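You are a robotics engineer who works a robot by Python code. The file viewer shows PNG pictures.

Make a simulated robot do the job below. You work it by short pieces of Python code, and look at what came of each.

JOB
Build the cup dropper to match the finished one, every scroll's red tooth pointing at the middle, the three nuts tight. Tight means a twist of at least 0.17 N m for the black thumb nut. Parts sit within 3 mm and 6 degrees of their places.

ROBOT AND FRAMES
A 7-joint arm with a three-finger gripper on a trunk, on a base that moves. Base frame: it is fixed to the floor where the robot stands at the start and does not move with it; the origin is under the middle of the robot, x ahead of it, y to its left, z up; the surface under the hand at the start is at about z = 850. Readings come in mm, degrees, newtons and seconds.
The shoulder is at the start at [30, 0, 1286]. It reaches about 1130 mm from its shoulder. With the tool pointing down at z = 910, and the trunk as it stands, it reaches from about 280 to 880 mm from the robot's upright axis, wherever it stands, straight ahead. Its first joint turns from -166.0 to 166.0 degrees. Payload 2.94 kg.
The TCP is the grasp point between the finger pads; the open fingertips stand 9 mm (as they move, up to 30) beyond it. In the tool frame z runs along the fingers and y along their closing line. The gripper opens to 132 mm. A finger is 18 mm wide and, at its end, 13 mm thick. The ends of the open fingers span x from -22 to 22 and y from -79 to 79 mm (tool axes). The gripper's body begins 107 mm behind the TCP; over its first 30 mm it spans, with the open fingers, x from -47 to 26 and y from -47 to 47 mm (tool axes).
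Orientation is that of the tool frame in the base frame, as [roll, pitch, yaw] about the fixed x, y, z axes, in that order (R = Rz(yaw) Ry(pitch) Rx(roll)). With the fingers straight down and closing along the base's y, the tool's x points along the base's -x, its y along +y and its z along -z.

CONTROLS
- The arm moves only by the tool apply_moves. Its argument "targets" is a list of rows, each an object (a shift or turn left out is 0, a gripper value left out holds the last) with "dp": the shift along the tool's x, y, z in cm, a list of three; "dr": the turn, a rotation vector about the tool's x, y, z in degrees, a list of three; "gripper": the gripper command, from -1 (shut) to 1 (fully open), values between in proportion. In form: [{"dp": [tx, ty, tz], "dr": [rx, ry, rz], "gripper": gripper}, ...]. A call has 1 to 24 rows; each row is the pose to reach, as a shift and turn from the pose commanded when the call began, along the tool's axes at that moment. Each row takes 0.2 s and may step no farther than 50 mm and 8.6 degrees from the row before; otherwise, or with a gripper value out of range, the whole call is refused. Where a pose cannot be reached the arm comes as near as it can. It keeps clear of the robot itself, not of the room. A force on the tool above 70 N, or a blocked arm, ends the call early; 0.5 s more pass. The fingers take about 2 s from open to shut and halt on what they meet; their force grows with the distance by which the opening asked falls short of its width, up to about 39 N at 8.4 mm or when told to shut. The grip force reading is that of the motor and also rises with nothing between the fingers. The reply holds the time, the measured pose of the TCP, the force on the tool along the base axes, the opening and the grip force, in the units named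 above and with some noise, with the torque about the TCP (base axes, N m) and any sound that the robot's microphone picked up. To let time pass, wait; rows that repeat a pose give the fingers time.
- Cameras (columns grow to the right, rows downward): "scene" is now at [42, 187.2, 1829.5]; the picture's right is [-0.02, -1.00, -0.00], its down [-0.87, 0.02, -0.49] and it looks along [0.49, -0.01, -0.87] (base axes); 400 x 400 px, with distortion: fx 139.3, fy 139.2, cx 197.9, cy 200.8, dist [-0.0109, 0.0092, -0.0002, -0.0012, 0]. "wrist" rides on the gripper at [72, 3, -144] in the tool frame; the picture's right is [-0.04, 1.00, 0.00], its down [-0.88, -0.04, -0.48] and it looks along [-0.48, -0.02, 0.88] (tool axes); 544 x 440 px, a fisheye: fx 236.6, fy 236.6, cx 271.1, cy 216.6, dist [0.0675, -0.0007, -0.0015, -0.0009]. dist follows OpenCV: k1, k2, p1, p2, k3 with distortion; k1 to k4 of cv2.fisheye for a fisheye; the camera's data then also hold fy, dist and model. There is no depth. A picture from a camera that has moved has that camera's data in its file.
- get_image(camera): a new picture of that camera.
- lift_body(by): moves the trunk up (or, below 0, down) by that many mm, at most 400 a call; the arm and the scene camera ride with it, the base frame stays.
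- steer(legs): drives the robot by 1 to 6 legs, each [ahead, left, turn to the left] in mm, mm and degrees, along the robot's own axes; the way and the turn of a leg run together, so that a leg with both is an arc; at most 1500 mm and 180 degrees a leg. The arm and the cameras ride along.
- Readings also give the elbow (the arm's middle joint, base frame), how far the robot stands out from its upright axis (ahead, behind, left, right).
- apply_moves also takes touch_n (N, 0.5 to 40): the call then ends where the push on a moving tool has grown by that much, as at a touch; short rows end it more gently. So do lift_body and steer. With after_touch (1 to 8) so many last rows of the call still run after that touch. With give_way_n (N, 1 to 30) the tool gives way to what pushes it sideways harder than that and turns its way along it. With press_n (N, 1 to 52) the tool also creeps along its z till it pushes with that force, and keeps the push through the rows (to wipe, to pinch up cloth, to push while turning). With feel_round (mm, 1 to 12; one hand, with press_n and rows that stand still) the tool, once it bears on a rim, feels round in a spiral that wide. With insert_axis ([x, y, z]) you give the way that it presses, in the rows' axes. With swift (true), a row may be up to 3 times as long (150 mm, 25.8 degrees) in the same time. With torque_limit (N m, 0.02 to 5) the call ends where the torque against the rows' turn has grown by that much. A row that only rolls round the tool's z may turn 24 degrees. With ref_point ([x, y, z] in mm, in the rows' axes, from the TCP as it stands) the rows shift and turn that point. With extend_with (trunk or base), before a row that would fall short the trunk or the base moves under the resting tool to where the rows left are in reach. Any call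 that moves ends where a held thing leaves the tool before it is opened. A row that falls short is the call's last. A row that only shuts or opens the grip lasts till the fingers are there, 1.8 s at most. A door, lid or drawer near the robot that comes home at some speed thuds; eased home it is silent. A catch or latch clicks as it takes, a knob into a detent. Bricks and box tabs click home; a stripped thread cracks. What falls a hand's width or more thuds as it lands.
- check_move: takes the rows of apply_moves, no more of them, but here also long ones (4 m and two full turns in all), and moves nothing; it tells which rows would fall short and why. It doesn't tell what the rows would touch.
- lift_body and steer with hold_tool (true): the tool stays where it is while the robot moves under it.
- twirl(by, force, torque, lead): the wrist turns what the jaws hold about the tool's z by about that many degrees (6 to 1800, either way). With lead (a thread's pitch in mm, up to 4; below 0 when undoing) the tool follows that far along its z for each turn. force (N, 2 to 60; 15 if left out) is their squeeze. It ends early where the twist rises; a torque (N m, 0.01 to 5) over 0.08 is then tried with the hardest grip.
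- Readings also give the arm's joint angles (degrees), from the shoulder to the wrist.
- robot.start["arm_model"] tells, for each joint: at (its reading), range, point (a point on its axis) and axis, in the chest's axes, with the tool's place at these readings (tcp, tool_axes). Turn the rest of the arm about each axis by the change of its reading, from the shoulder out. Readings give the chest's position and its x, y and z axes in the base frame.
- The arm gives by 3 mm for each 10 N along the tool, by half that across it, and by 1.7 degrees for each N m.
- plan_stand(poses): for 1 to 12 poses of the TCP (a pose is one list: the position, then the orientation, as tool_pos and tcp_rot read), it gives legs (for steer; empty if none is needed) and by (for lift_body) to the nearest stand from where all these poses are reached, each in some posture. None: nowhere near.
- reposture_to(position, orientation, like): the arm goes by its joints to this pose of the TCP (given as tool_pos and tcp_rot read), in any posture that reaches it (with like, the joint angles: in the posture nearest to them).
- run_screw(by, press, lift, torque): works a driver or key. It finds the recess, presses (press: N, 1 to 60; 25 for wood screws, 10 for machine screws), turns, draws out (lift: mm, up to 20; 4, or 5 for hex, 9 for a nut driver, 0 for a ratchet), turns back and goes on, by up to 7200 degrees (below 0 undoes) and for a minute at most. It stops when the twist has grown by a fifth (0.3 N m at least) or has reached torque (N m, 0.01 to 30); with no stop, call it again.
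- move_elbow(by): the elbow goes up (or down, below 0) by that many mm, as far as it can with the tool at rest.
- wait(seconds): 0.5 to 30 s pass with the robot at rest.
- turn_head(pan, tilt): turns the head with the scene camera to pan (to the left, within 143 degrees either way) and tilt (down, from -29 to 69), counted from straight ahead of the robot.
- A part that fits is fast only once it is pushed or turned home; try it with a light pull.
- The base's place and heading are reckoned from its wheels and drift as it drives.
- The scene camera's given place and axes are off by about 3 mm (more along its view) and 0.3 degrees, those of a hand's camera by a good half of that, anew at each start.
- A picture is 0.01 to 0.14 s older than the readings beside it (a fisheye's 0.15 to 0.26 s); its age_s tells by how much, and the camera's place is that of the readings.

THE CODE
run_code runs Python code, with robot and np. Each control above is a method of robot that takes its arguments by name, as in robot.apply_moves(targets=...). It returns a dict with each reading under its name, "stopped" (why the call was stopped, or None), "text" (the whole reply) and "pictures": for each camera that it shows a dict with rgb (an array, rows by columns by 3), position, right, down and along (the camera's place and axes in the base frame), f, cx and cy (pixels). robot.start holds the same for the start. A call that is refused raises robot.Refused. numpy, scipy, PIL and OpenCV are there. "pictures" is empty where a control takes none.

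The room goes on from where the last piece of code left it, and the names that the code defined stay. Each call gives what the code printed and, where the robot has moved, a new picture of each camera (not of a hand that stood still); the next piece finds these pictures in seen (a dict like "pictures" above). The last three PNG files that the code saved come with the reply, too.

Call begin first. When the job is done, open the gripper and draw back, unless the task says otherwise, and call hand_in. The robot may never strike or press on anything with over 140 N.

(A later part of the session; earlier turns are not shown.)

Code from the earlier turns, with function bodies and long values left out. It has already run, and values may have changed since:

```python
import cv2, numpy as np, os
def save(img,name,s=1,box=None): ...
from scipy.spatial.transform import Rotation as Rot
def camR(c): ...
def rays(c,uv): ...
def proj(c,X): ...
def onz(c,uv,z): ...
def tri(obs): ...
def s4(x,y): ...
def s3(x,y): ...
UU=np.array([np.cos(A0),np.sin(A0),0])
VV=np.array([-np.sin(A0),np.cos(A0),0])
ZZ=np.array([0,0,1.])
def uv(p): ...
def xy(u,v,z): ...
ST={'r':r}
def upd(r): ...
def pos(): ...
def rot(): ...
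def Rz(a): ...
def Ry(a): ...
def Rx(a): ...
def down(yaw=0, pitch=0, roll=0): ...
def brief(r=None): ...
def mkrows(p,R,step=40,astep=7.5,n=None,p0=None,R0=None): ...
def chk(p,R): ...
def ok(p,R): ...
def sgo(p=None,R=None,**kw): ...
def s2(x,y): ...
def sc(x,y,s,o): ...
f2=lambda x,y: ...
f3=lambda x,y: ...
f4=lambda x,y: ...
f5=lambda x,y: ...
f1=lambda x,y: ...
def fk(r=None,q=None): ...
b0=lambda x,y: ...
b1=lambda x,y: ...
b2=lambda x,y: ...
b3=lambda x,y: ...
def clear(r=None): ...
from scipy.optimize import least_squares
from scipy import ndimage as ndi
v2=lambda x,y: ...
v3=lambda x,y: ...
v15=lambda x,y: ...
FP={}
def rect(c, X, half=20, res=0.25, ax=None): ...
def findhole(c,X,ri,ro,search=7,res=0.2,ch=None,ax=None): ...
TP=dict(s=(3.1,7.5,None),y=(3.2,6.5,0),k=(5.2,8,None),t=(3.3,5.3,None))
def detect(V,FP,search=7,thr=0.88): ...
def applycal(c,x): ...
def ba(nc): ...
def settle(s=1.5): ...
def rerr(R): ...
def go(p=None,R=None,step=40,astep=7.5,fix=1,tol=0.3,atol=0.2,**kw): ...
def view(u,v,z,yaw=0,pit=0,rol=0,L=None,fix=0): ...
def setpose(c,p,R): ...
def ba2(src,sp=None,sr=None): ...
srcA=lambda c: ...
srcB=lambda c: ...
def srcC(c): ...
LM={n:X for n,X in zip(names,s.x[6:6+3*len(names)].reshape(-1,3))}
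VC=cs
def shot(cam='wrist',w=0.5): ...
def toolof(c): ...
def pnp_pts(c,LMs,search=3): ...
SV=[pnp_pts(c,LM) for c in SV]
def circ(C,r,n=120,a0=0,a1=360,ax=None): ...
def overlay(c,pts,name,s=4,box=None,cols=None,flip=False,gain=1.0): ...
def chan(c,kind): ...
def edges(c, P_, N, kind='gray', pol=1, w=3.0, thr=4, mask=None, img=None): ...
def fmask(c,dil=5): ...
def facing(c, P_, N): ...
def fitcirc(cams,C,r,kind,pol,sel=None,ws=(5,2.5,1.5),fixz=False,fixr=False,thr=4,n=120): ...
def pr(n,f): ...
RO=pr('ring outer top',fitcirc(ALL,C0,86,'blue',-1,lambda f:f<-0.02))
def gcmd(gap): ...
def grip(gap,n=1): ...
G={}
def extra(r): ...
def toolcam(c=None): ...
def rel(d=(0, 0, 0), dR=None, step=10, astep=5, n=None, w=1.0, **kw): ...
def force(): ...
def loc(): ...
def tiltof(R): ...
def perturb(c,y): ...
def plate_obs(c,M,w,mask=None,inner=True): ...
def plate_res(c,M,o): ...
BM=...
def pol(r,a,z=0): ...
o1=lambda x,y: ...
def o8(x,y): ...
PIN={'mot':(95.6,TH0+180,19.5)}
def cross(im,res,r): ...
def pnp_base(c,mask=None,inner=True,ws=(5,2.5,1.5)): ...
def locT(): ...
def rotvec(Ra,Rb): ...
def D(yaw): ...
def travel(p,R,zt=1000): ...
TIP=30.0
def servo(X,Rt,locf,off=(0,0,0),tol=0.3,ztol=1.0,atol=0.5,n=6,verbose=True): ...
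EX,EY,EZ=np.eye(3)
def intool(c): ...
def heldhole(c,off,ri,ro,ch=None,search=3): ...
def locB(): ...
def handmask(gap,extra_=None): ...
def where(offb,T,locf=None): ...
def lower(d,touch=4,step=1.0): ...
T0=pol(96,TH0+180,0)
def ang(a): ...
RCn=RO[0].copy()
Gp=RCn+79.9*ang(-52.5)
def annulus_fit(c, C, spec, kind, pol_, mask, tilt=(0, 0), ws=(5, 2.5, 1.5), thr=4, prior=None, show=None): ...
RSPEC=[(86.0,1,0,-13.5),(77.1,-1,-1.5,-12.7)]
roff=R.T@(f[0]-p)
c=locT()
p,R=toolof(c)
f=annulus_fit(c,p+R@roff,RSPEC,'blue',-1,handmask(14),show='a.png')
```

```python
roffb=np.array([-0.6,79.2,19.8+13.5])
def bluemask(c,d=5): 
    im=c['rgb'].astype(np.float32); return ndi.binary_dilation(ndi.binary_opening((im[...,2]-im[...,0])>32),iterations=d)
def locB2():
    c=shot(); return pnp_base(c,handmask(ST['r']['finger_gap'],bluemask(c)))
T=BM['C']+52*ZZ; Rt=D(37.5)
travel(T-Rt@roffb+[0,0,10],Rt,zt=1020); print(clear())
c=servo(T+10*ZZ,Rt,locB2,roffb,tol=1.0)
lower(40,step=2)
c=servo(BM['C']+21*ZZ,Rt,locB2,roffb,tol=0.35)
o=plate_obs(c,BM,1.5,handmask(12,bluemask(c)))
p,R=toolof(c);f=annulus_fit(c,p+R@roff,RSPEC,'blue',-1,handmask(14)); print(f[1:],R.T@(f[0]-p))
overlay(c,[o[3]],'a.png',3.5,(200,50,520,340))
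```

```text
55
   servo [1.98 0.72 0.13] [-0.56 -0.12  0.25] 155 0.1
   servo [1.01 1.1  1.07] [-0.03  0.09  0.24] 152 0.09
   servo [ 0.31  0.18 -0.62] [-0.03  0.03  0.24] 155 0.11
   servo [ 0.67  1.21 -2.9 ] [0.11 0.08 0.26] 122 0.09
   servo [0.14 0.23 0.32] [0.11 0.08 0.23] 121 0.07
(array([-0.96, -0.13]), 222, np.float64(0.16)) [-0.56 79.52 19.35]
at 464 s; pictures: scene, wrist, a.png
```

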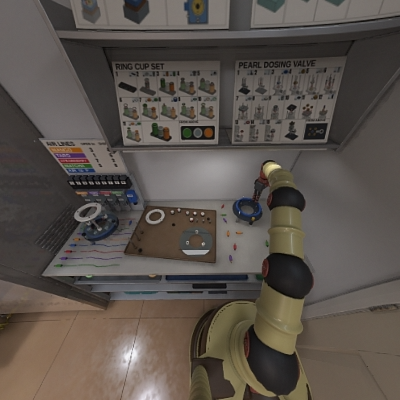

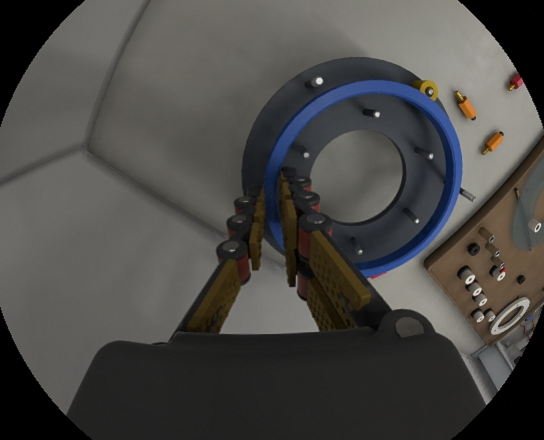

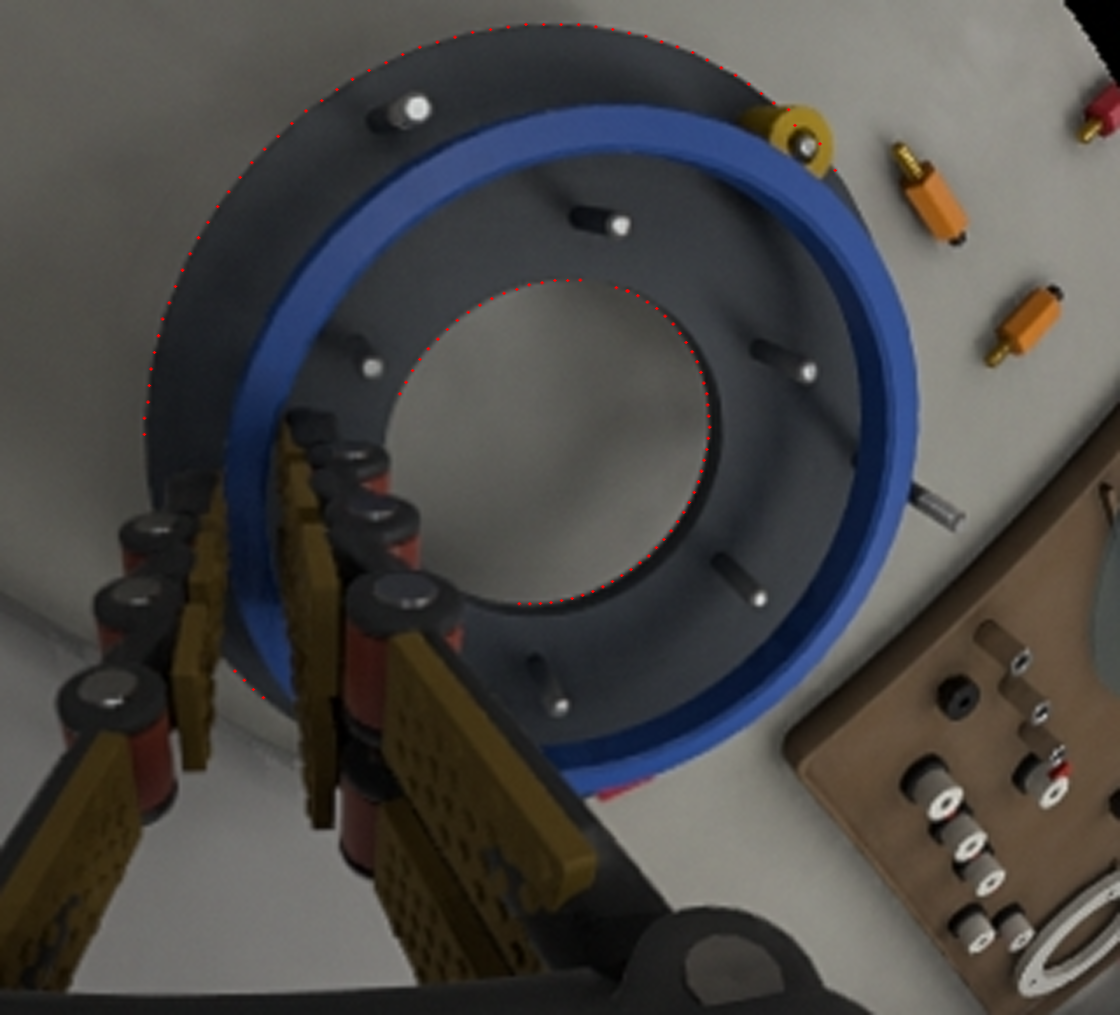

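```python
print(ST['r']['chest position'])
lower(17,touch=3); e=where(roffb,BM['C'],locB2)
if e[2]<6:
    c=servo(BM['C']+2.0*ZZ,Rt,locB2,roffb,tol=0.25)
    lower(4,touch=3,step=0.5); e=where(roffb,BM['C'],locB2)
```

```text
[62.4, -207.7, 1115.4]
   part-target [0.37 1.71 3.53] F [ 0.07 -0.67 -0.61] Tq [-0.04, -0.06, 0.01] gap 11.6 130
   servo [-0.4  -1.71 -1.57] [0.09 0.06 0.27] 131 0.09
   servo [ 0.34  0.57 -0.1 ] [0.12 0.   0.28] 132 0.09
   servo [ 0.36  0.57 -0.14] [0.11 0.03 0.28] 133 0.09
   servo [-0.13 -0.39  0.08] [0.13 0.04 0.26] 131 0.08
   servo [-0.09  0.61  0.65] [0.12 0.01 0.27] 140 0.09
   servo [ 0.53 -0.42  0.9 ] [0.11 0.04 0.28] 136 0.08
   servo [0.06 0.6  0.12] [0.14 0.01 0.28] 135 0.09
   part-target [ 0.33 -0.5  -0.1 ] F [0.02 0.43 1.56] Tq [0.17, -0.04, 0.06] gap 11.6 142
at 482 s; pictures: scene, wrist
```

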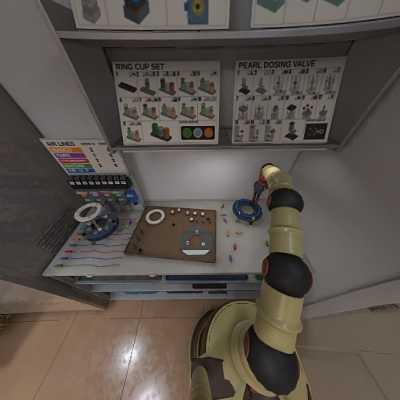

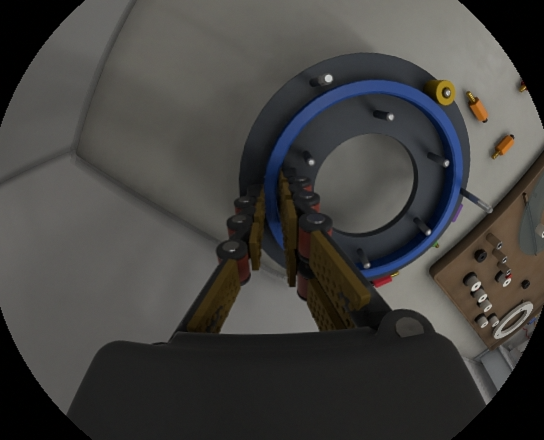

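```python
print(grip(22)); rel([0,0,50],step=5,touch_n=5); grip(100)
CK=[]
for a in [(740,-382,995,0),(740,-382,995,100),(740,-382,995,-100)]:
    c=view(*a,L=[]); c=pnp_base(c,fmask(c,14)|bluemask(c)); CK.append(c)
    f=annulus_fit(c,BM['C']+13.5*ZZ,RSPEC,'blue',-1,fmask(c,14),prior=[5,5,0.1,0.02,0.02]); print(uv(f[0]-BM['C']),f[1:],c['fit'])
save(rect(CK[0],BM['C']+13.5*ZZ,115,0.22),'a.png')
```

```text
(22.3, 0.0)
[ 0.2  -0.97 13.84] (array([-0.2,  0. ]), 242, np.float64(0.09)) (211, array([-0.62, -0.42, -1.43,  0.01, -0.22, -0.  ]), np.float64(0.09))
[ 0.06 -1.04 13.85] (array([-0.  , -0.01]), 247, np.float64(0.09)) (202, array([-0.34, -0.05, -0.33,  0.02, -0.06,  0.  ]), np.float64(0.09))
NOT OK [ 812. -185.  995.] would fall short: row 6, 7, 8, 9, 10, 11, 12, 13, 14 (row 6: joint 7 at its end (1 is at the shoulder); short by 1.0 mm and 9.0 degrees; another posture of the arm reaches the last pose; with extend_with the robot looks for a place from which the rows are in reach)
Traceback (most recent call last):
  File "code45", line 5, in <module>
    c=view(*a,L=[]); c=pnp_base(c,fmask(c,14)|bluemask(c)); CK.append(c)
  File "code25", line 25, in view
    sgo(xy(u,v,z),down(14.5+yaw,pit,rol),fix=fix); c=shot(); (V if L is None else L).append(c); return c
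    ~~~^^^^^^^^^^^^^^^^^^^^^^^^^^^^^^^^^^^^^^^^^^
  File "code11", line 10, in sgo
    if not ok(p,R): raise RuntimeError('unreachable')
                    ^^^^^^^^^^^^^^^^^^^^^^^^^^^^^^^^^
RuntimeError: unreachable
at 498 s; pictures: scene, wrist
```

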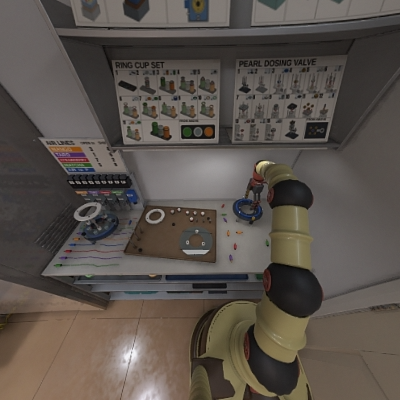

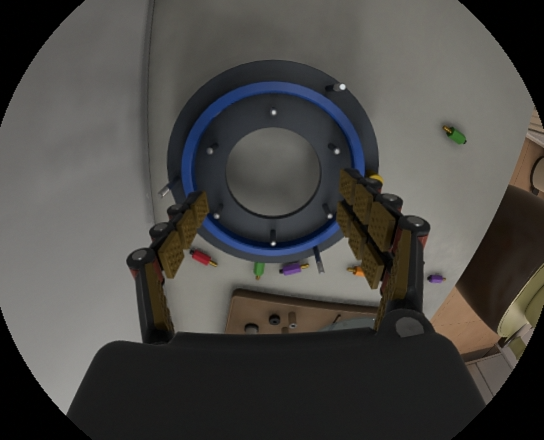

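```python
def curyaw():
    q=ST['r']['joint angles']; y0=-q[0]-q[6]-0.3; y=tiltof(rot())[1]
    return y+360*round((y0-y)/360)
def travel(p,yaw,zt=1000):
    q=pos(); p=np.asarray(p,float)
    if q[2]<zt-4: sgo([q[0],q[1],zt],D(curyaw()),fix=0)
    q=pos(); y0=curyaw(); n=max(1,int(np.ceil(abs(yaw-y0)/140)))
    e=np.r_[p[:2],max(zt,p[2])]
    for i in range(1,n+1): sgo(q+(e-q)*i/n,D(y0+(yaw-y0)*i/n),fix=0)
    if p[2]<zt-1: sgo(p,D(yaw),fix=0,step=20)
def redness(im):
    im=im.astype(np.float32); return np.clip(((im[...,0]-im[...,1])/(im[...,0]+im[...,1]+12)-0.13)/0.32,0,1)
def tooth_render(c,X,a,par,box,ss=4):
    rt,hw,z0,z1,tw=par; x0,y0,x1,y1=box
    e1,e2=ang(a),ang(a+90); rb=np.sqrt(max(10.2**2-hw**2,1))
    tri_=[rb*e1+hw*e2,rt*e1+tw*e2,rt*e1-tw*e2,rb*e1-hw*e2]
    Pt=np.array([X+t-z*ZZ for z in (z0,z1) for t in tri_])
    def poly(Pw):
        q=(proj(c,Pw)-[x0,y0]+.5)*ss-.5; m=np.zeros(((y1-y0)*ss,(x1-x0)*ss),np.uint8)
        cv2.fillConvexPoly(m,cv2.convexHull(np.round(q*16).astype(np.int32)),255,cv2.LINE_AA,4); return m/255.
    m=poly(Pt)
    toward=(c['position']-X)@e1>0
    occ=poly(np.vstack([circ(X,10.2,40)[0],circ(X-(z0 if toward else z1)*ZZ,10.2,40)[0]]))
    m=m*(1-occ)
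    return cv2.GaussianBlur(cv2.resize(m,(x1-x0,y1-y0),interpolation=cv2.INTER_AREA),(0,0),0.8)
def tbox(c,X,R=24):
    q=proj(c,np.vstack([circ(X,R,16)[0],circ(X-12*ZZ,R,16)[0]])); x0,y0=np.floor(q.min(0)).astype(int); x1,y1=np.ceil(q.max(0)).astype(int)
    return (x0,y0,x1,y1) if x0>=0 and y0>=0 and x1<544 and y1<335 else None
def tooth_cost(c,X,a,par):
    b=tbox(c,X); return ((tooth_render(c,X,a,par,b)-redness(c['rgb'][b[1]:b[3],b[0]:b[2]]))**2).sum()
def tooth_angle(c,X,a0,par,span=20):
    b=tbox(c,X)
    if b is None: return None,None
    ob=redness(c['rgb'][b[1]:b[3],b[0]:b[2]]); As=a0+np.arange(-span,span+.1,1.0)
    E=np.array([((tooth_render(c,X,a,par,b)-ob)**2).sum() for a in As]); k=int(np.clip(E.argmin(),4,len(E)-5))
    pf=np.polyfit(As[k-4:k+5]-As[k],E[k-4:k+5],2)
    return As[k]+np.clip(-pf[1]/2/pf[0],-4,4),E.min()/max((ob**2).sum(),1)
from scipy.optimize import minimize
use=[(VC[i],'s0') for i in (2,3,11,12,13)]+[(VC[i],'s3') for i in (2,11,12,13)]+[(SV[1],'s0'),(SV[1],'s3')]
use=[(c,n) for c,n in use if tbox(c,LM[n])]
fun=lambda x:sum(tooth_cost(c,LM[n],x[5] if n=='s0' else x[6],x[:5]) for c,n in use)
x0=np.array([17,6,2.5,8,1,-143,87.])
s=minimize(fun,x0,method='Nelder-Mead',options=dict(initial_simplex=np.vstack([x0,x0+np.diag([1,1,1,1,.7,4,4])]),maxfev=350)); print(s.x,s.fun,fun(x0))
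TPAR=s.x[:5]; TA={}
for n in ['s0','s1','s2','s3','s4','s5']:
    rs=[tooth_angle(c,LM[n],-143 if n=='s0' else 87,TPAR) for c in VC+SV]; g=[a for a,e in rs if a is not None and e<0.15]
    TA[n]=float(np.median(g)); print(n,round(TA[n],1),np.array(g).round(1))
ims=[]
for c,n in use[:8]:
    b=tbox(c,LM[n]); o=c['rgb'][b[1]:b[3],b[0]:b[2]]; m=tooth_render(c,LM[n],TA[n],TPAR,b)
    ims.append(np.vstack([cv2.resize(o,(160,160),interpolation=cv2.INTER_CUBIC),cv2.resize((np.dstack([redness(o),m,m*0])*255).astype(np.uint8),(160,160),interpolation=cv2.INTER_CUBIC)]))
save(np.hstack(ims),'a.png')
```

```text
[  17.8     7.39    2.17    7.21    2.52 -152.42   84.95] 87.38834276497238 281.085971598964
s0 -151.7 [-148.4 -151.6 -152.3 -152.3 -150.8 -151.7 -151.7 -151.5 -151.1 -151.3 -151.9 -152.3 -151.4 -153.1 -153. ]
s1 83.9 [82.9 84.6 83.  85.8 82.9 84.1 84.1 82.5 83.9 83.8 84.6 84.7 83.2 83.4]
s2 84.1 [85.7 86.1 85.3 85.8 83.7 83.8 81.8 85.  84.6 84.3 83.2 82.4 81.7 82.7]
s3 84.9 [86.9 84.8 85.9 85.6 85.  84.4 84.2 83.5 84.5 85.4 84.9 84.5 84.9 86.2 84.5 85.4 88.3]
s4 97.5 [97.8 98.3 98.1 97.5 95.6 95.6 95.8 97.2 97.2 97.6 96.  96.  99.  97.8 98.3 99.4 95.6]
s5 85.1 [85.7 85.9 86.1 85.4 84.6 85.2 82.7 83.  83.4 83.9 85.  85.9]
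at 498 s; pictures: a.png
```

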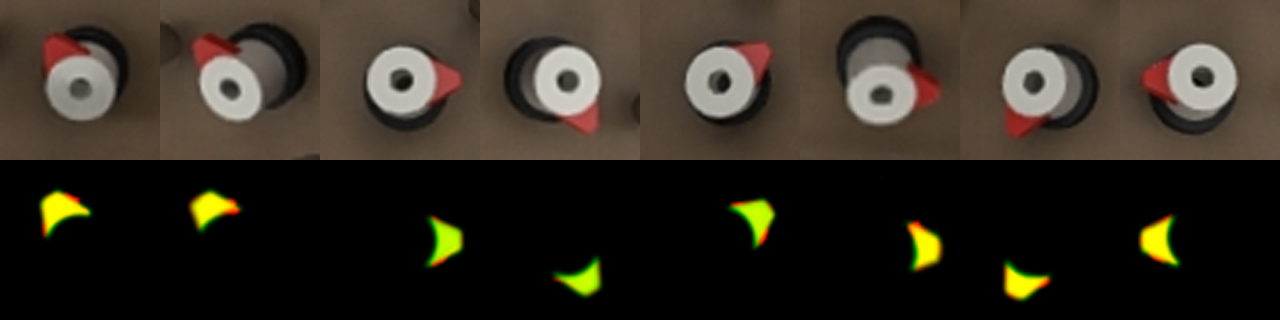

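```python
for z in (862,866,870):
    a,b=sc(480,332,5,(140,170)); print(z,uv(onz(SV[1],(543-a,439-b),z)[0]),uv(onz(VC[2],sc(800,757,4,(130,90)),z)[0]))
def pick_scroll(n,toff=0):
    X=LM[n].copy(); yaw=(TA[n]-180-toff+180)%360-180
    grip(32); travel(X+[0,0,TIP+8],yaw,zt=1000)
    servo(X+[0,0,TIP+8],D(yaw),locT,tol=1.0,ztol=2,verbose=False)
    if lower(18,step=2): raise RuntimeError('touch')
    c=servo(X+[0,0,TIP-10],D(yaw),locT,tol=0.6,verbose=False); p,R=toolof(c); off=R.T@(X-p); print('before',off,c.get('fit'))
    print('grip',grip(14)); del LM[n]
    c=locT(); p,R=toolof(c); off[2]=(R.T@(X-p))[2]
    rel([0,0,25],step=5); return measure_scroll(off,toff)
def measure_scroll(off,toff=0,name='a.png'):
    c=shot(); off,s_=heldhole(c,off,3.2,7.5); p,R=toolof(c); Xw=p+R@off; y=tiltof(R)[1]
    a,e=tooth_angle(c,Xw,y+180+toff,TPAR); t=(a-y)%360-180
    print('held',off,round(s_,2),'tooth offset',round(t,1),round(e,2),'F',force(),'gap',ST['r']['finger_gap'])
    overlay(c,[circ(Xw,10.2,24)[0],circ(Xw-24*ZZ,13.8,24)[0],[Xw+17.8*ang(a)-2.2*ZZ]],name,8,(230,150,320,230))
    return off,t
off,toff=pick_scroll('s5')
```

```text
862 [824.8  106.69 862.  ] [809.71 111.45 862.  ]
866 [813.68 105.06 866.  ] [805.83 110.24 866.  ]
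870 [802.55 103.43 870.  ] [801.95 109.02 870.  ]
before [-0.    0.2  19.98] (4, array([-0.57,  0.47, -0.32,  0.01, -0.1 ,  0.04]), np.float64(0.09))
grip (19.4, 21.7)
held [ 0.02  0.45 19.19] 0.98 tooth offset -2.3 0.28 F [-0.12 -0.12 -0.18] gap 19.4
at 529 s; pictures: scene, wrist, a.png
```

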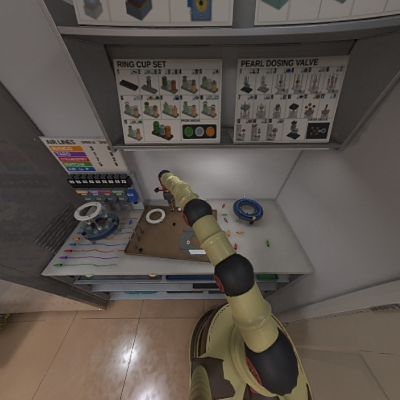

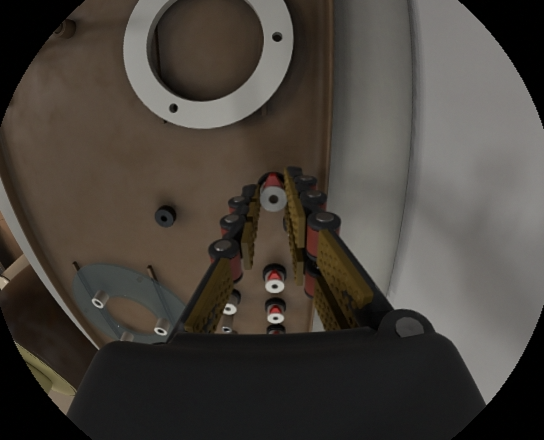

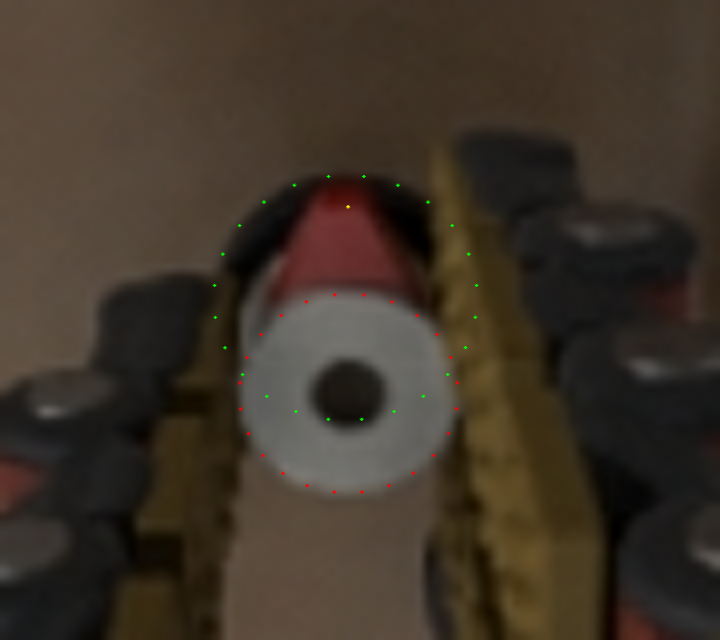

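```python
def redness(im):
    im=im.astype(np.float32); return np.clip(((im[...,0]-im[...,1])/(im[...,0]+im[...,1]+12)-0.13)/0.32,0,1)*np.clip(((im[...,2]+3)/(im[...,1]+3)-0.55)/0.2,0,1)
def put(T,offb,yaw,depth,locf=locB2,zt=1000,tol=0.4,touch=5):
    Rt=D(yaw)
    travel(T+[0,0,9]-Rt@offb,yaw,zt=zt); print('clear',clear(),ST['r']['joint angles'])
    servo(T+[0,0,8],Rt,locf,offb,tol=1.0,ztol=1.5,verbose=False)
    lower(5,step=1.25)
    c=servo(T+[0,0,2],Rt,locf,offb,tol=tol,n=6)
    lower(depth+4,touch=touch)
    return where(offb,T-depth*ZZ,locf)
off[2]=19.6; off,toff=measure_scroll(off)
offb=off+24*EZ
e=put(pol(*PIN['p2']),offb,PIN['p2'][1]-toff,23.5,zt=1005)
```

```text
held [-0.16  0.45 19.6 ] 0.97 tooth offset 0.0 0.31 F [-0.36  0.04  0.14] gap 19.4
clear 68 [8.4, 29.1, 22.8, 64.7, 0.1, 63.1, -105.8]
   servo [ 1.21 -0.48 -2.06] [-0.02  0.11  0.25] 190 0.08
   servo [-1.02  0.24  0.29] [0.   0.16 0.24] 183 0.07
   servo [-0.34 -0.88  0.06] [0.02 0.14 0.24] 188 0.08
   servo [-0.34 -0.9   0.06] [0.02 0.13 0.24] 188 0.08
   servo [0.2  0.82 0.63] [0.   0.14 0.26] 183 0.08
   servo [-0.02 -0.3  -0.65] [-0.01  0.15  0.23] 190 0.07
   part-target [-0.38  0.46 -0.37] F [-1.02 -0.2   4.11] Tq [0.05, 0.09, 0.03] gap 19.4 168
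at 561 s; pictures: scene, wrist, a.png
```

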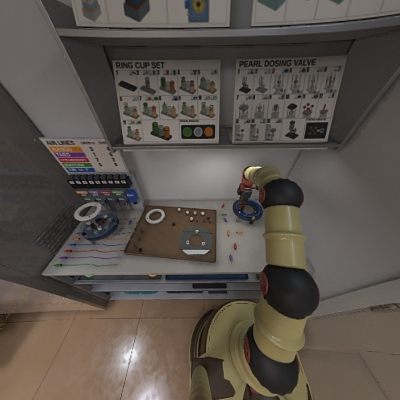

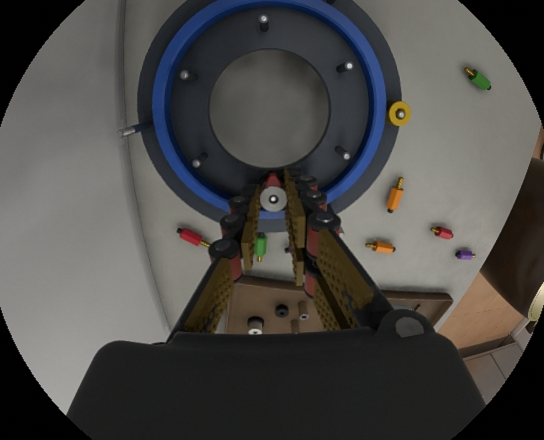

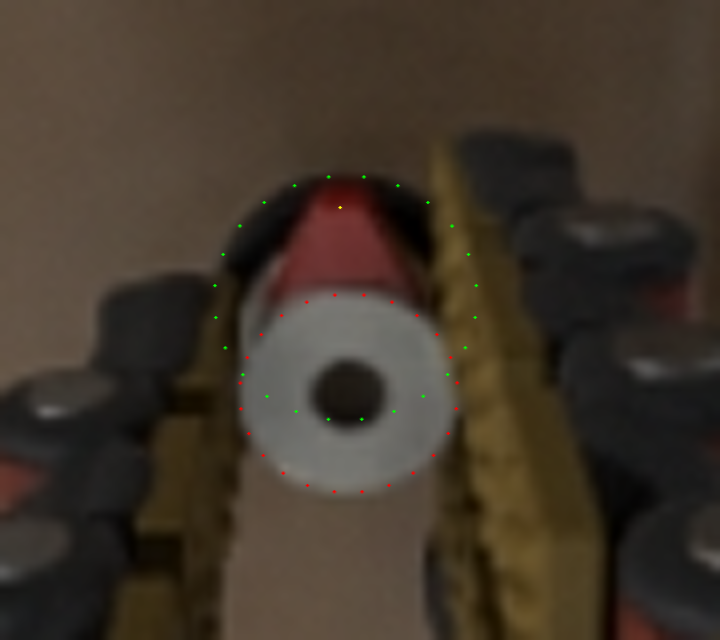

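```python
PLACED=[]
def check_scrolls(c,names=None,show=None):
    out={}
    for n in (names or PLACED):
        X=pol(62,PIN[n][1],24); a,e=tooth_angle(c,X,PIN[n][1]+180,TPAR)
        if a is not None: out[n]=(round(float(a-PIN[n][1]-180),1),round(float(e),2))
    return out
def release_scroll(n):
    grip(29); rel([0,0,45],step=6,touch_n=5); PLACED.append(n)
    c=locB2(); print('teeth',check_scrolls(c))
    f=annulus_fit(c,BM['C']+13.8*ZZ,RSPEC,'blue',-1,handmask(29),prior=[5,5,0.1,0.02,0.02]); print('ring',uv(f[0]-BM['C']))
    save(rect(c,BM['C']+22*ZZ,110,0.3),'b.png'); return c
c=release_scroll('p2')
off,toff=pick_scroll('s3')
```

```text
teeth {'p2': (0.8, 0.11)}
ring [-0.46 -0.81 13.81]
before [ 0.41  0.18 19.46] (7, array([ 1.17, -0.51, -0.37, -0.04, -0.09, -0.02]), np.float64(0.07))
grip (19.4, 18.5)
held [ 0.07  0.42 19.63] 0.96 tooth offset 2.8 0.35 F [-0.11 -0.05  0.15] gap 19.4
at 595 s; pictures: scene, wrist, b.png, a.png
```

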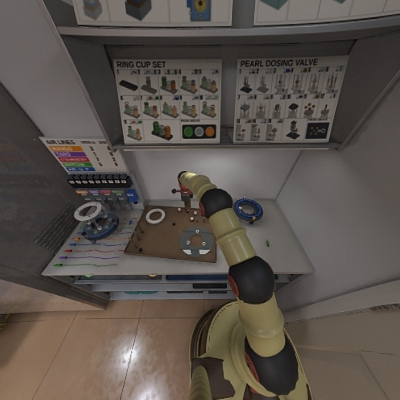

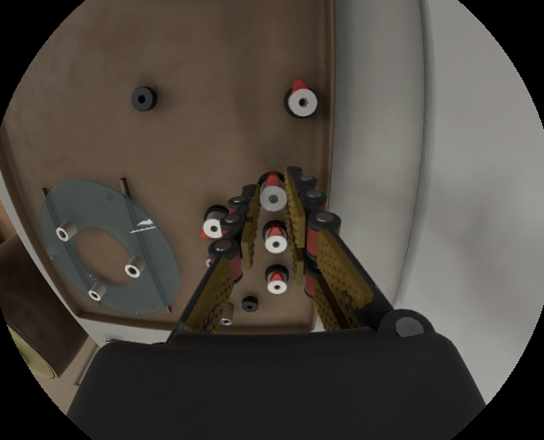

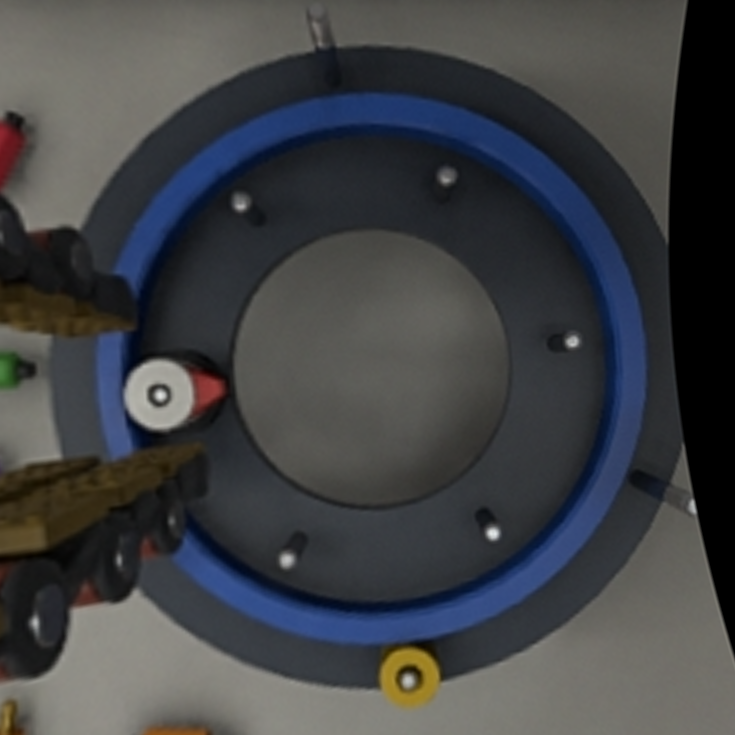

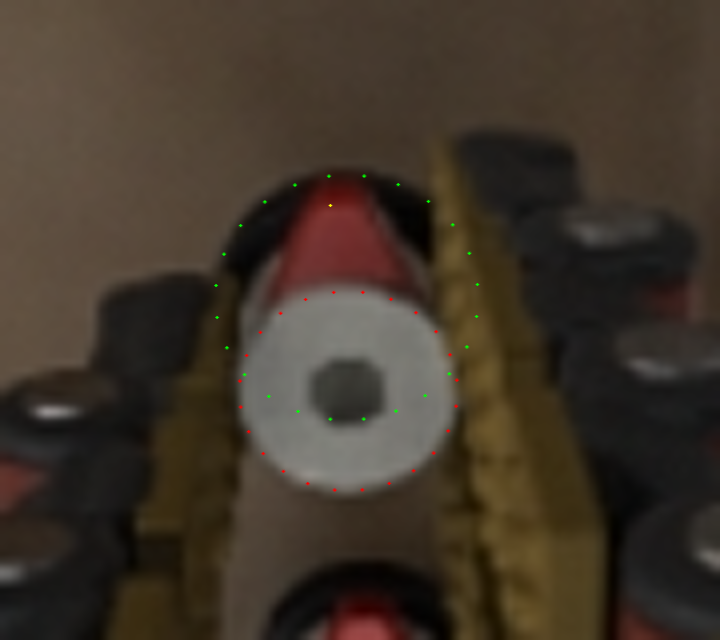

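```python
def tooth_simple(c,X,a0):
    As=a0+np.arange(-35,35.1,1); num=0;den=0
    red=redness(c['rgb'])
    for r in np.arange(12.5,18,0.5):
        q=proj(c,np.array([X+r*ang(a)-2.3*ZZ for a in As])); w=ndi.map_coordinates(red,[q[:,1],q[:,0]],order=1)*r
        num+=(w*As).sum(); den+=w.sum()
    return num/den
def measure_scroll(off,toff=0,name='a.png'):
    c=shot(); off,s_=heldhole(c,off,3.2,7.5); p,R=toolof(c); Xw=p+R@off; y=tiltof(R)[1]
    a=tooth_simple(c,Xw,y+180+toff); a=tooth_simple(c,Xw,a); t=(a-y)%360-180
    print('held',off,round(s_,2),'tooth offset',round(t,1),'F',force(),'gap',ST['r']['finger_gap'])
    overlay(c,[circ(Xw,10.2,24)[0],circ(Xw-24*ZZ,13.8,24)[0],[Xw+17.8*ang(a)-2.2*ZZ]],name,5,(230,150,320,230))
    return off,t
off,toff=measure_scroll(off)
def place_scroll(n,off,toff,yaw=None):
    offb=off+24*EZ; yaw=PIN[n][1]-toff if yaw is None else yaw
    e=put(pol(*PIN[n]),offb,yaw,23.5,zt=1005)
    if e[2]>1.2: print('NOT SEATED'); return False
    release_scroll(n); return True
place_scroll('p3',off,toff)
```

```text
held [ 0.06  0.42 19.63] 0.97 tooth offset 1.8 F [ 0.01 -0.34 -0.22] gap 19.4
clear 60 [9.5, 40.6, 16.3, 53.1, 0.0, 69.6, -45.3]
   servo [ 1.21  2.05 -0.02] [0.09 0.08 0.06] 189 0.08
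   servo [-0.19  0.21  0.82] [0.1  0.09 0.12] 190 0.07
  > stopped in row 7: the force on the tool changed by as much as was asked; the commanded pose now lies on the row's line, as far along as the tool got
   part-target [-0.83 -1.15 22.89] F [ 1.19  0.18 -0.03] Tq [0.06, -0.04, 0.0] gap 19.4 190
NOT SEATED
at 614 s; pictures: scene, wrist, a.png
```

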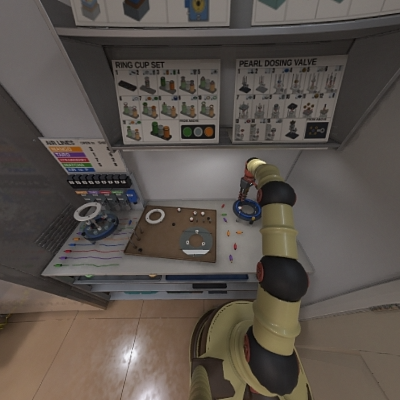

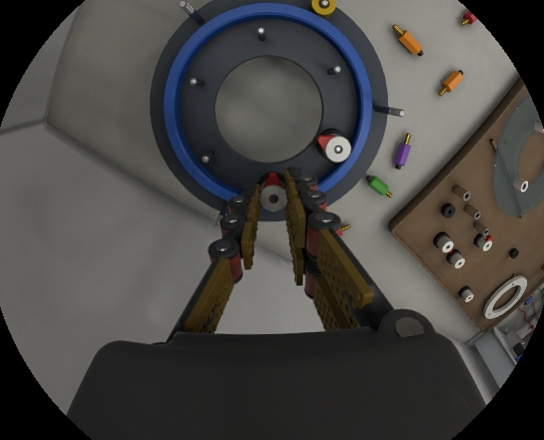

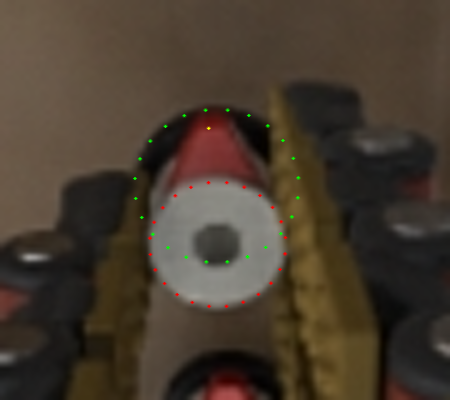

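```python
def seat(T,offb,Rt,depth,locf,touch=5,tries=6,tol=0.45,okz=1.2):
    for k in range(tries):
        e=where(offb,T-depth*ZZ,locf)
        if e[2]<okz: return e
        if e[2]>depth-2.0:
            servo(T+[0,0,0.3],Rt,locf,offb,tol=tol,ztol=1.0,n=4,verbose=False)
        else:
            F=force(); d=np.r_[F[:2]*0.15,0]
            if np.linalg.norm(d)>0.2: rel(d*min(1,1.0/np.linalg.norm(d)))
        lower(e[2]+3,touch=touch)
    return where(offb,T-depth*ZZ,locf)
offb=off+24*EZ
e=seat(pol(*PIN['p3']),offb,D(37.5-1),23.5,locB2)
if e[2]<1.2: release_scroll('p3')
```

```text
part-target [-0.85 -1.17 22.92] F [0.74 0.7  0.19] Tq [0.04, -0.04, 0.01] gap 19.4 190
   part-target [ 0.32 -0.31 -0.33] F [-2.02 -0.19  3.21] Tq [-0.02, 0.04, 0.01] gap 19.4 176
teeth {'p2': (0.7, 0.13), 'p3': (1.1, 0.1)}
ring [-0.38 -0.77 13.8 ]
at 634 s; pictures: scene, wrist, b.png
```

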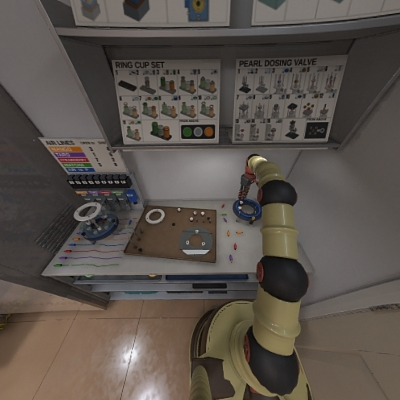

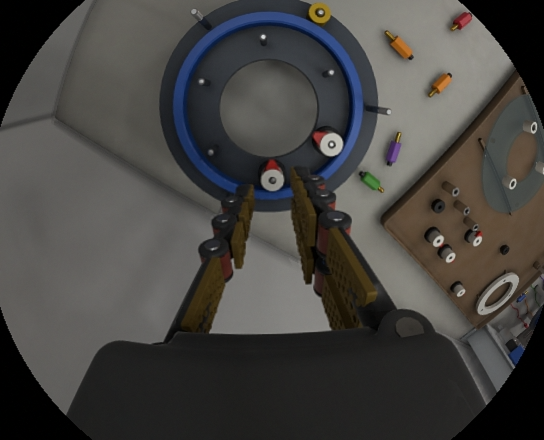

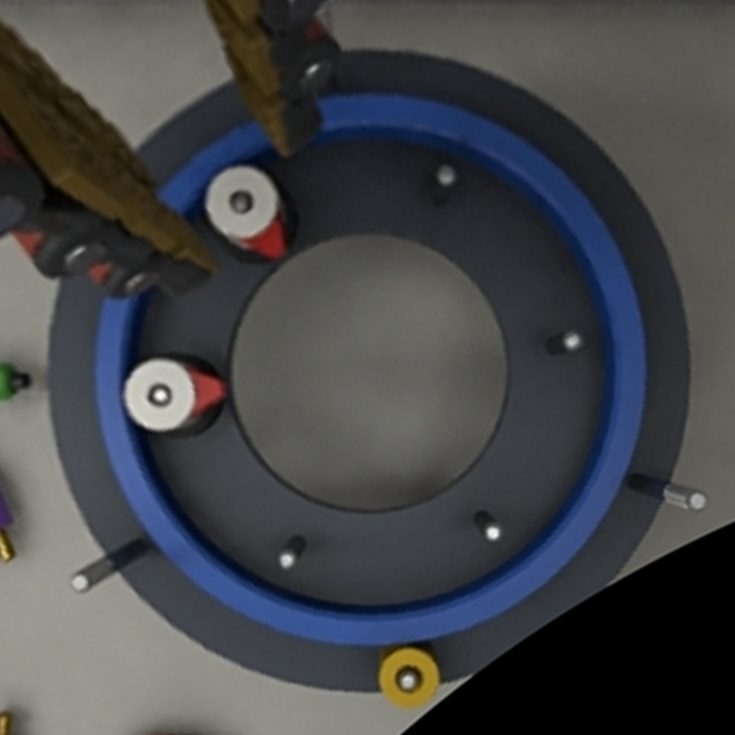

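```python
def put(T,offb,yaw,depth,locf=locB2,zt=1000,tol=0.45,touch=5,okz=1.2):
    Rt=D(yaw)
    travel(T+[0,0,9]-Rt@offb,yaw,zt=zt); print('clear',clear(),ST['r']['joint angles'])
    servo(T+[0,0,8],Rt,locf,offb,tol=1.0,ztol=1.5,verbose=False)
    lower(5,step=1.25)
    c=servo(T+[0,0,1.5],Rt,locf,offb,tol=tol,n=6,verbose=False)
    lower(depth+4,touch=touch)
    return seat(T,offb,Rt,depth,locf,touch=touch,okz=okz)
off,toff=pick_scroll('s2')
if abs(toff)<6 and np.hypot(*off[:2])<1.5: place_scroll('p4',off,toff*0.6)
```

```text
before [-0.5   0.1  20.29] (8, array([-0.63, -0.29, -0.47, -0.01, -0.05,  0.05]), np.float64(0.07))
grip (19.5, 19.0)
held [-0.47  0.31 19.9 ] 0.98 tooth offset -1.2 F [-0.01 -0.05 -0.17] gap 19.5
clear 66 [13.8, 44.4, 14.0, 49.4, 0.2, 71.5, 7.6]
  > stopped in row 4: the force on the tool changed by as much as was asked; the commanded pose now lies on the row's line, as far along as the tool got
   part-target [ 0.59  0.02 -0.5 ] F [ 0.17 -0.12 -0.36] Tq [0.01, 0.0, -0.02] gap 19.5 177
teeth {'p2': (-0.9, 0.16), 'p3': (2.3, 0.1), 'p4': (-1.2, 0.05)}
ring [-0.28 -0.91 13.83]
at 688 s; pictures: scene, wrist, a.png, b.png
```

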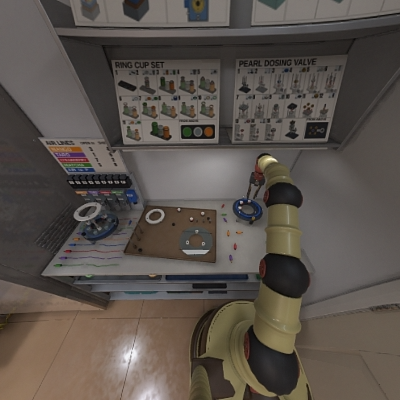

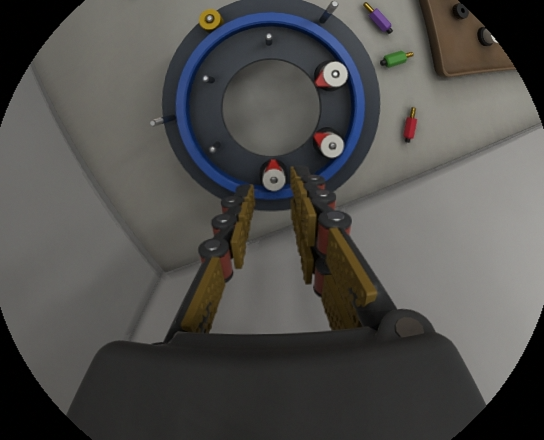

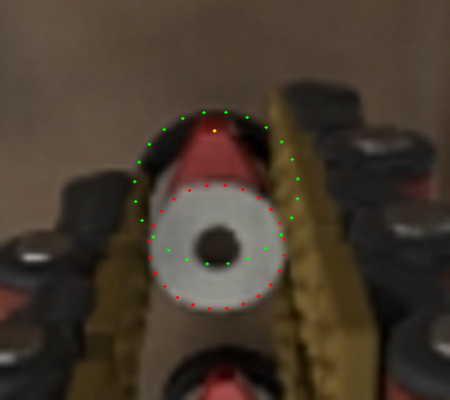

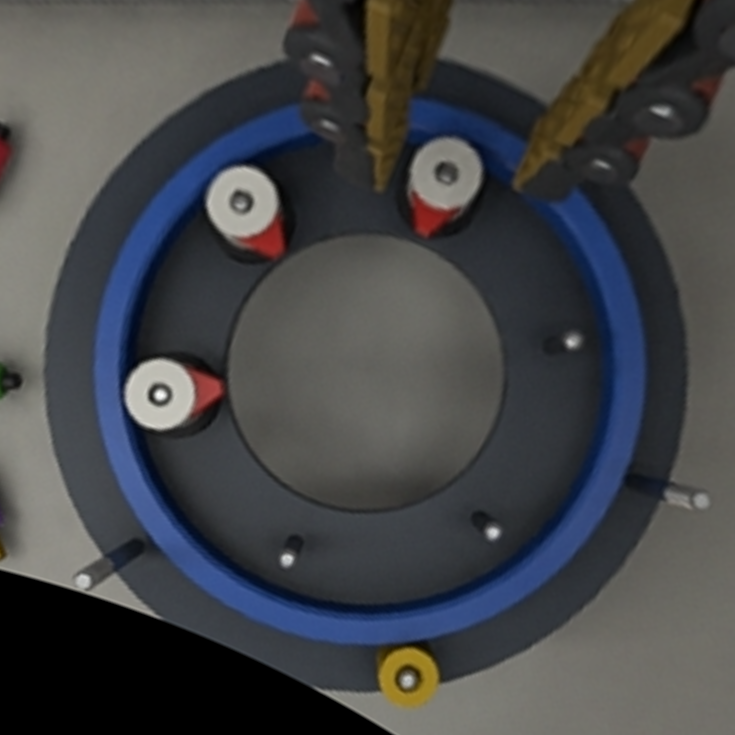

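```python
TP['n']=(3.2,7.5,None); TP['w']=(3.2,7.0,None)
def addlm(n,X,cams,search=6,thr=0.8):
    X=np.array(X,float)
    for it in range(3):
        ri,ro,ch=TP[n[0]]; o=[]
        for c in cams:
            Y,s_=findhole(c,X,ri,ro,search if it==0 else 3,ch=ch)
            if Y is not None and s_>thr: o.append((c,proj(c,Y)[0]))
        for k in range(4):
            X,e=tri(o)
            if max(e)>0.5 and len(o)>3: o.pop(int(np.argmax(e)))
    print(n,uv(X),len(o),max(e)); return X
LM['n1']=addlm('n1',FP['nut1'],VC)
LM['n2']=addlm('n2',onz(VC[16],(237,217),866)[0],VC)
LM['n3']=addlm('n3',onz(VC[15],(450,37),866)[0],VC)
Wc=pnp_pts(G[0],{k:v for k,v in LM.items() if k[0]!='n'})
for i,px in enumerate([(376,214),(431,218),(389,264)]): LM['w%d'%i]=addlm('w%d'%i,onz(Wc,px,867)[0],VC+[Wc])
def pick_scroll(n,toff=0,depth=9,gap=32):
    X=LM[n].copy(); yaw=(TA[n]-180-toff+180)%360-180
    grip(gap); travel(X+[0,0,TIP+8],yaw,zt=1000)
    servo(X+[0,0,TIP+8],D(yaw),locT,tol=1.0,ztol=2,verbose=False)
    if lower(7+depth,step=2): raise RuntimeError('touch')
    c=servo(X+[0,0,TIP-depth],D(yaw),locT,tol=0.6,verbose=False); p,R=toolof(c); off=R.T@(X-p); print('before',off,c.get('fit'))
    print('grip',grip(14)); del LM[n]
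    c=locT(); p,R=toolof(c); off[2]=(off[2]+(R.T@(X-p))[2])/2
    rel([0,0,25],step=5); return measure_scroll(off,toff)
off,toff=pick_scroll('s1')
if abs(toff)<6 and np.hypot(*off[:2])<1.5: place_scroll('p5',off,toff*0.6)
```

```text
n1 [645.62 153.17 866.76] 15 0.4
n2 [694.8  -97.92 867.06] 13 0.22
n3 [455.19 336.65 866.27] 6 0.42
w0 [686.91 252.9  868.93] 10 0.44
w1 [697.17 352.37 868.33] 9 0.3
w2 [777.21 293.63 868.93] 9 0.3
before [-0.4   0.04 20.49] (7, array([-0.45, -1.14, -0.56,  0.  , -0.09,  0.02]), np.float64(0.09))
grip (18.8, 19.3)
held [-0.29  0.4  20.5 ] 0.97 tooth offset 0.1 F [ 0.5  -0.07  0.03] gap 18.8
clear 68 [17.4, 37.3, 17.4, 57.4, 0.0, 67.4, 64.9]
   part-target [ 0.57 -0.36  0.09] F [-2.87  0.16  5.36] Tq [-0.04, 0.15, 0.01] gap 18.8 176
teeth {'p2': (1.2, 0.44), 'p3': (2.0, 0.12), 'p4': (-0.5, 0.07), 'p5': (0.3, 0.06)}
ring [-0.29 -0.96 13.83]
at 744 s; pictures: scene, wrist, a.png, b.png
```

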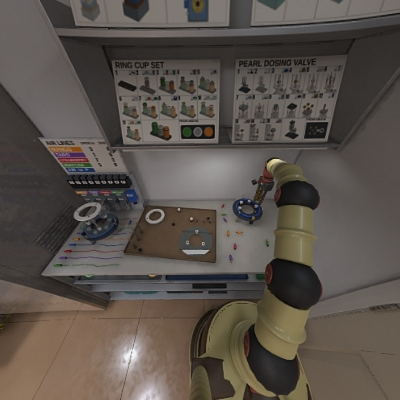

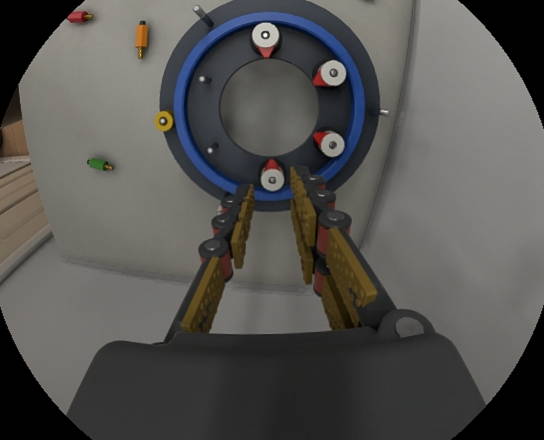

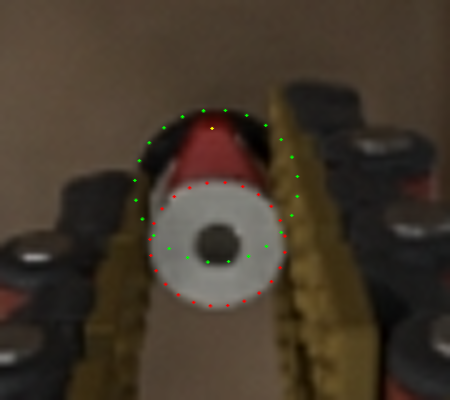

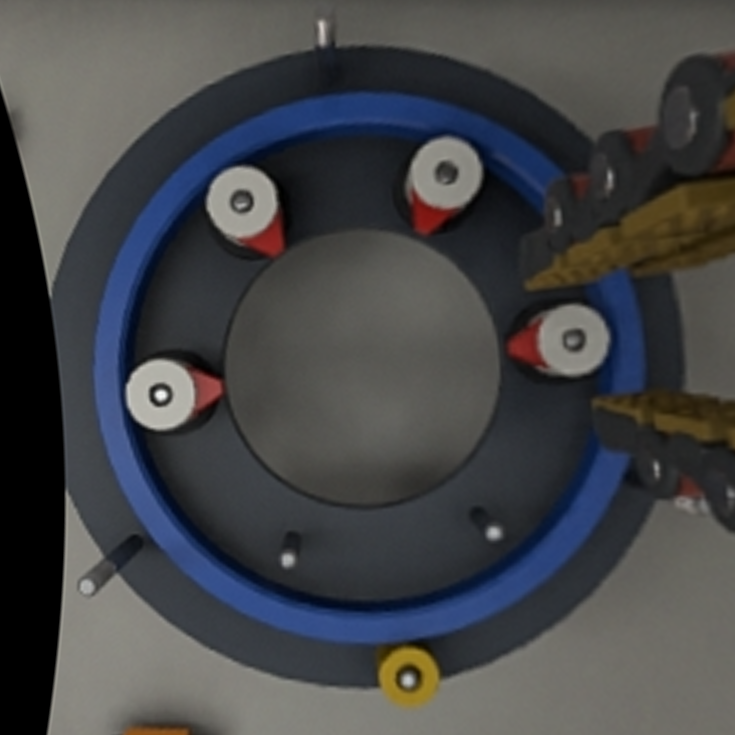

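```python
off,toff=pick_scroll('s0',toff=15,gap=29)
```

```text
before [-0.07  0.23 20.61] (9, array([-0.26,  0.23, -0.26,  0.04, -0.02, -0.07]), np.float64(0.07))
grip (19.0, 18.8)
held [-1.83  0.39 20.61] 0.45 tooth offset 11.6 F [-0.19  0.23 -0.11] gap 19.0
at 768 s; pictures: scene, wrist, a.png
```

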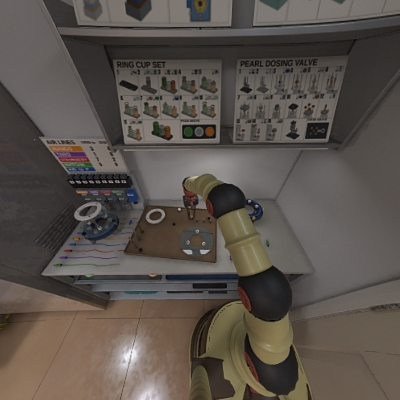

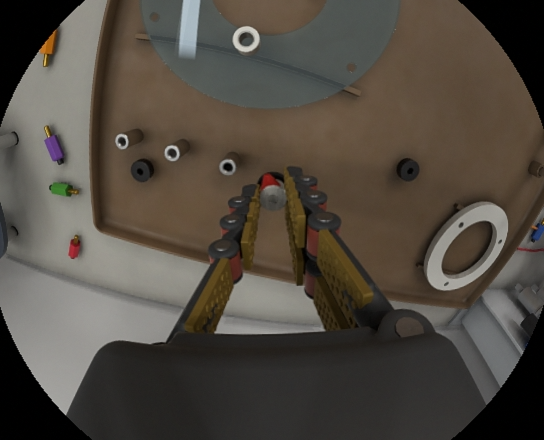

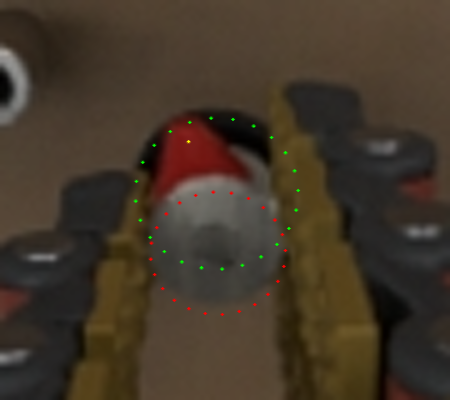

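```python
off=np.array([-0.1,0.4,20.6])
travel(pol(*PIN['p1'])+[0,0,44.6+12],142.5,zt=1005)
off2,toff=measure_scroll(off,15)
```

```text
held [ 1.73  0.65 20.6 ] 0.94 tooth offset 38.7 F [-0.03  0.3   0.06] gap 20.9
at 778 s; pictures: scene, wrist, a.png
```

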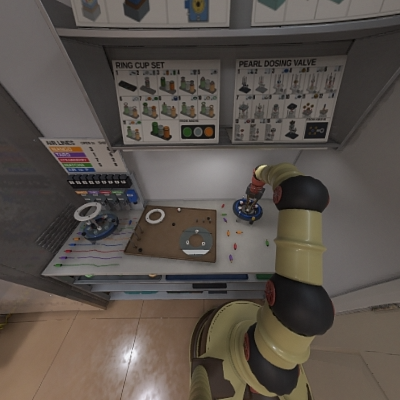

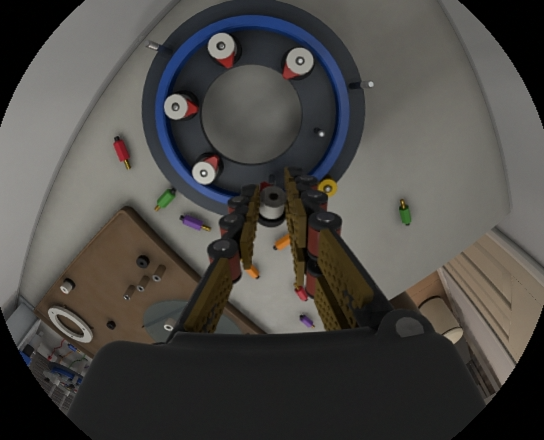

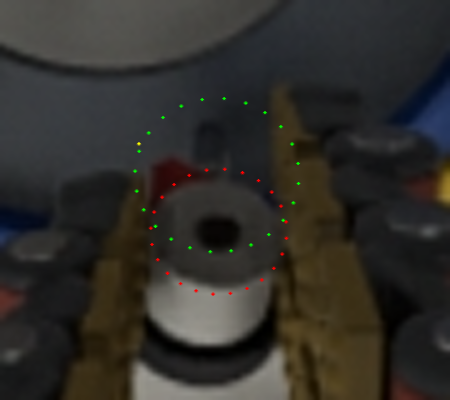

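```python
rel([0,0,15],step=5); print(clear())
c=locB2(); print(c['fit'],check_scrolls(c))
rowsI=[np.hstack([cross(np.clip(rect(c,pol(r,a,z-0.5),6.5,0.1)*1.5,0,255).astype(np.uint8),0.1,3.0) for r,a,z in PIN.values()])]
save(np.vstack(rowsI),'b.png')
save(np.clip(c['rgb']*1.5,0,255).astype(np.uint8),'a.png',10,(230,160,320,245))
```

```text
68
(210, array([-0.03, -0.02, -0.28, -0.02, -0.16,  0.  ]), np.float64(0.1)) {'p2': (-2.5, 0.3), 'p3': (-1.5, 0.09), 'p4': (-4.3, 0.06), 'p5': (-1.8, 0.3)}
at 781 s; pictures: scene, wrist, b.png, a.png
```

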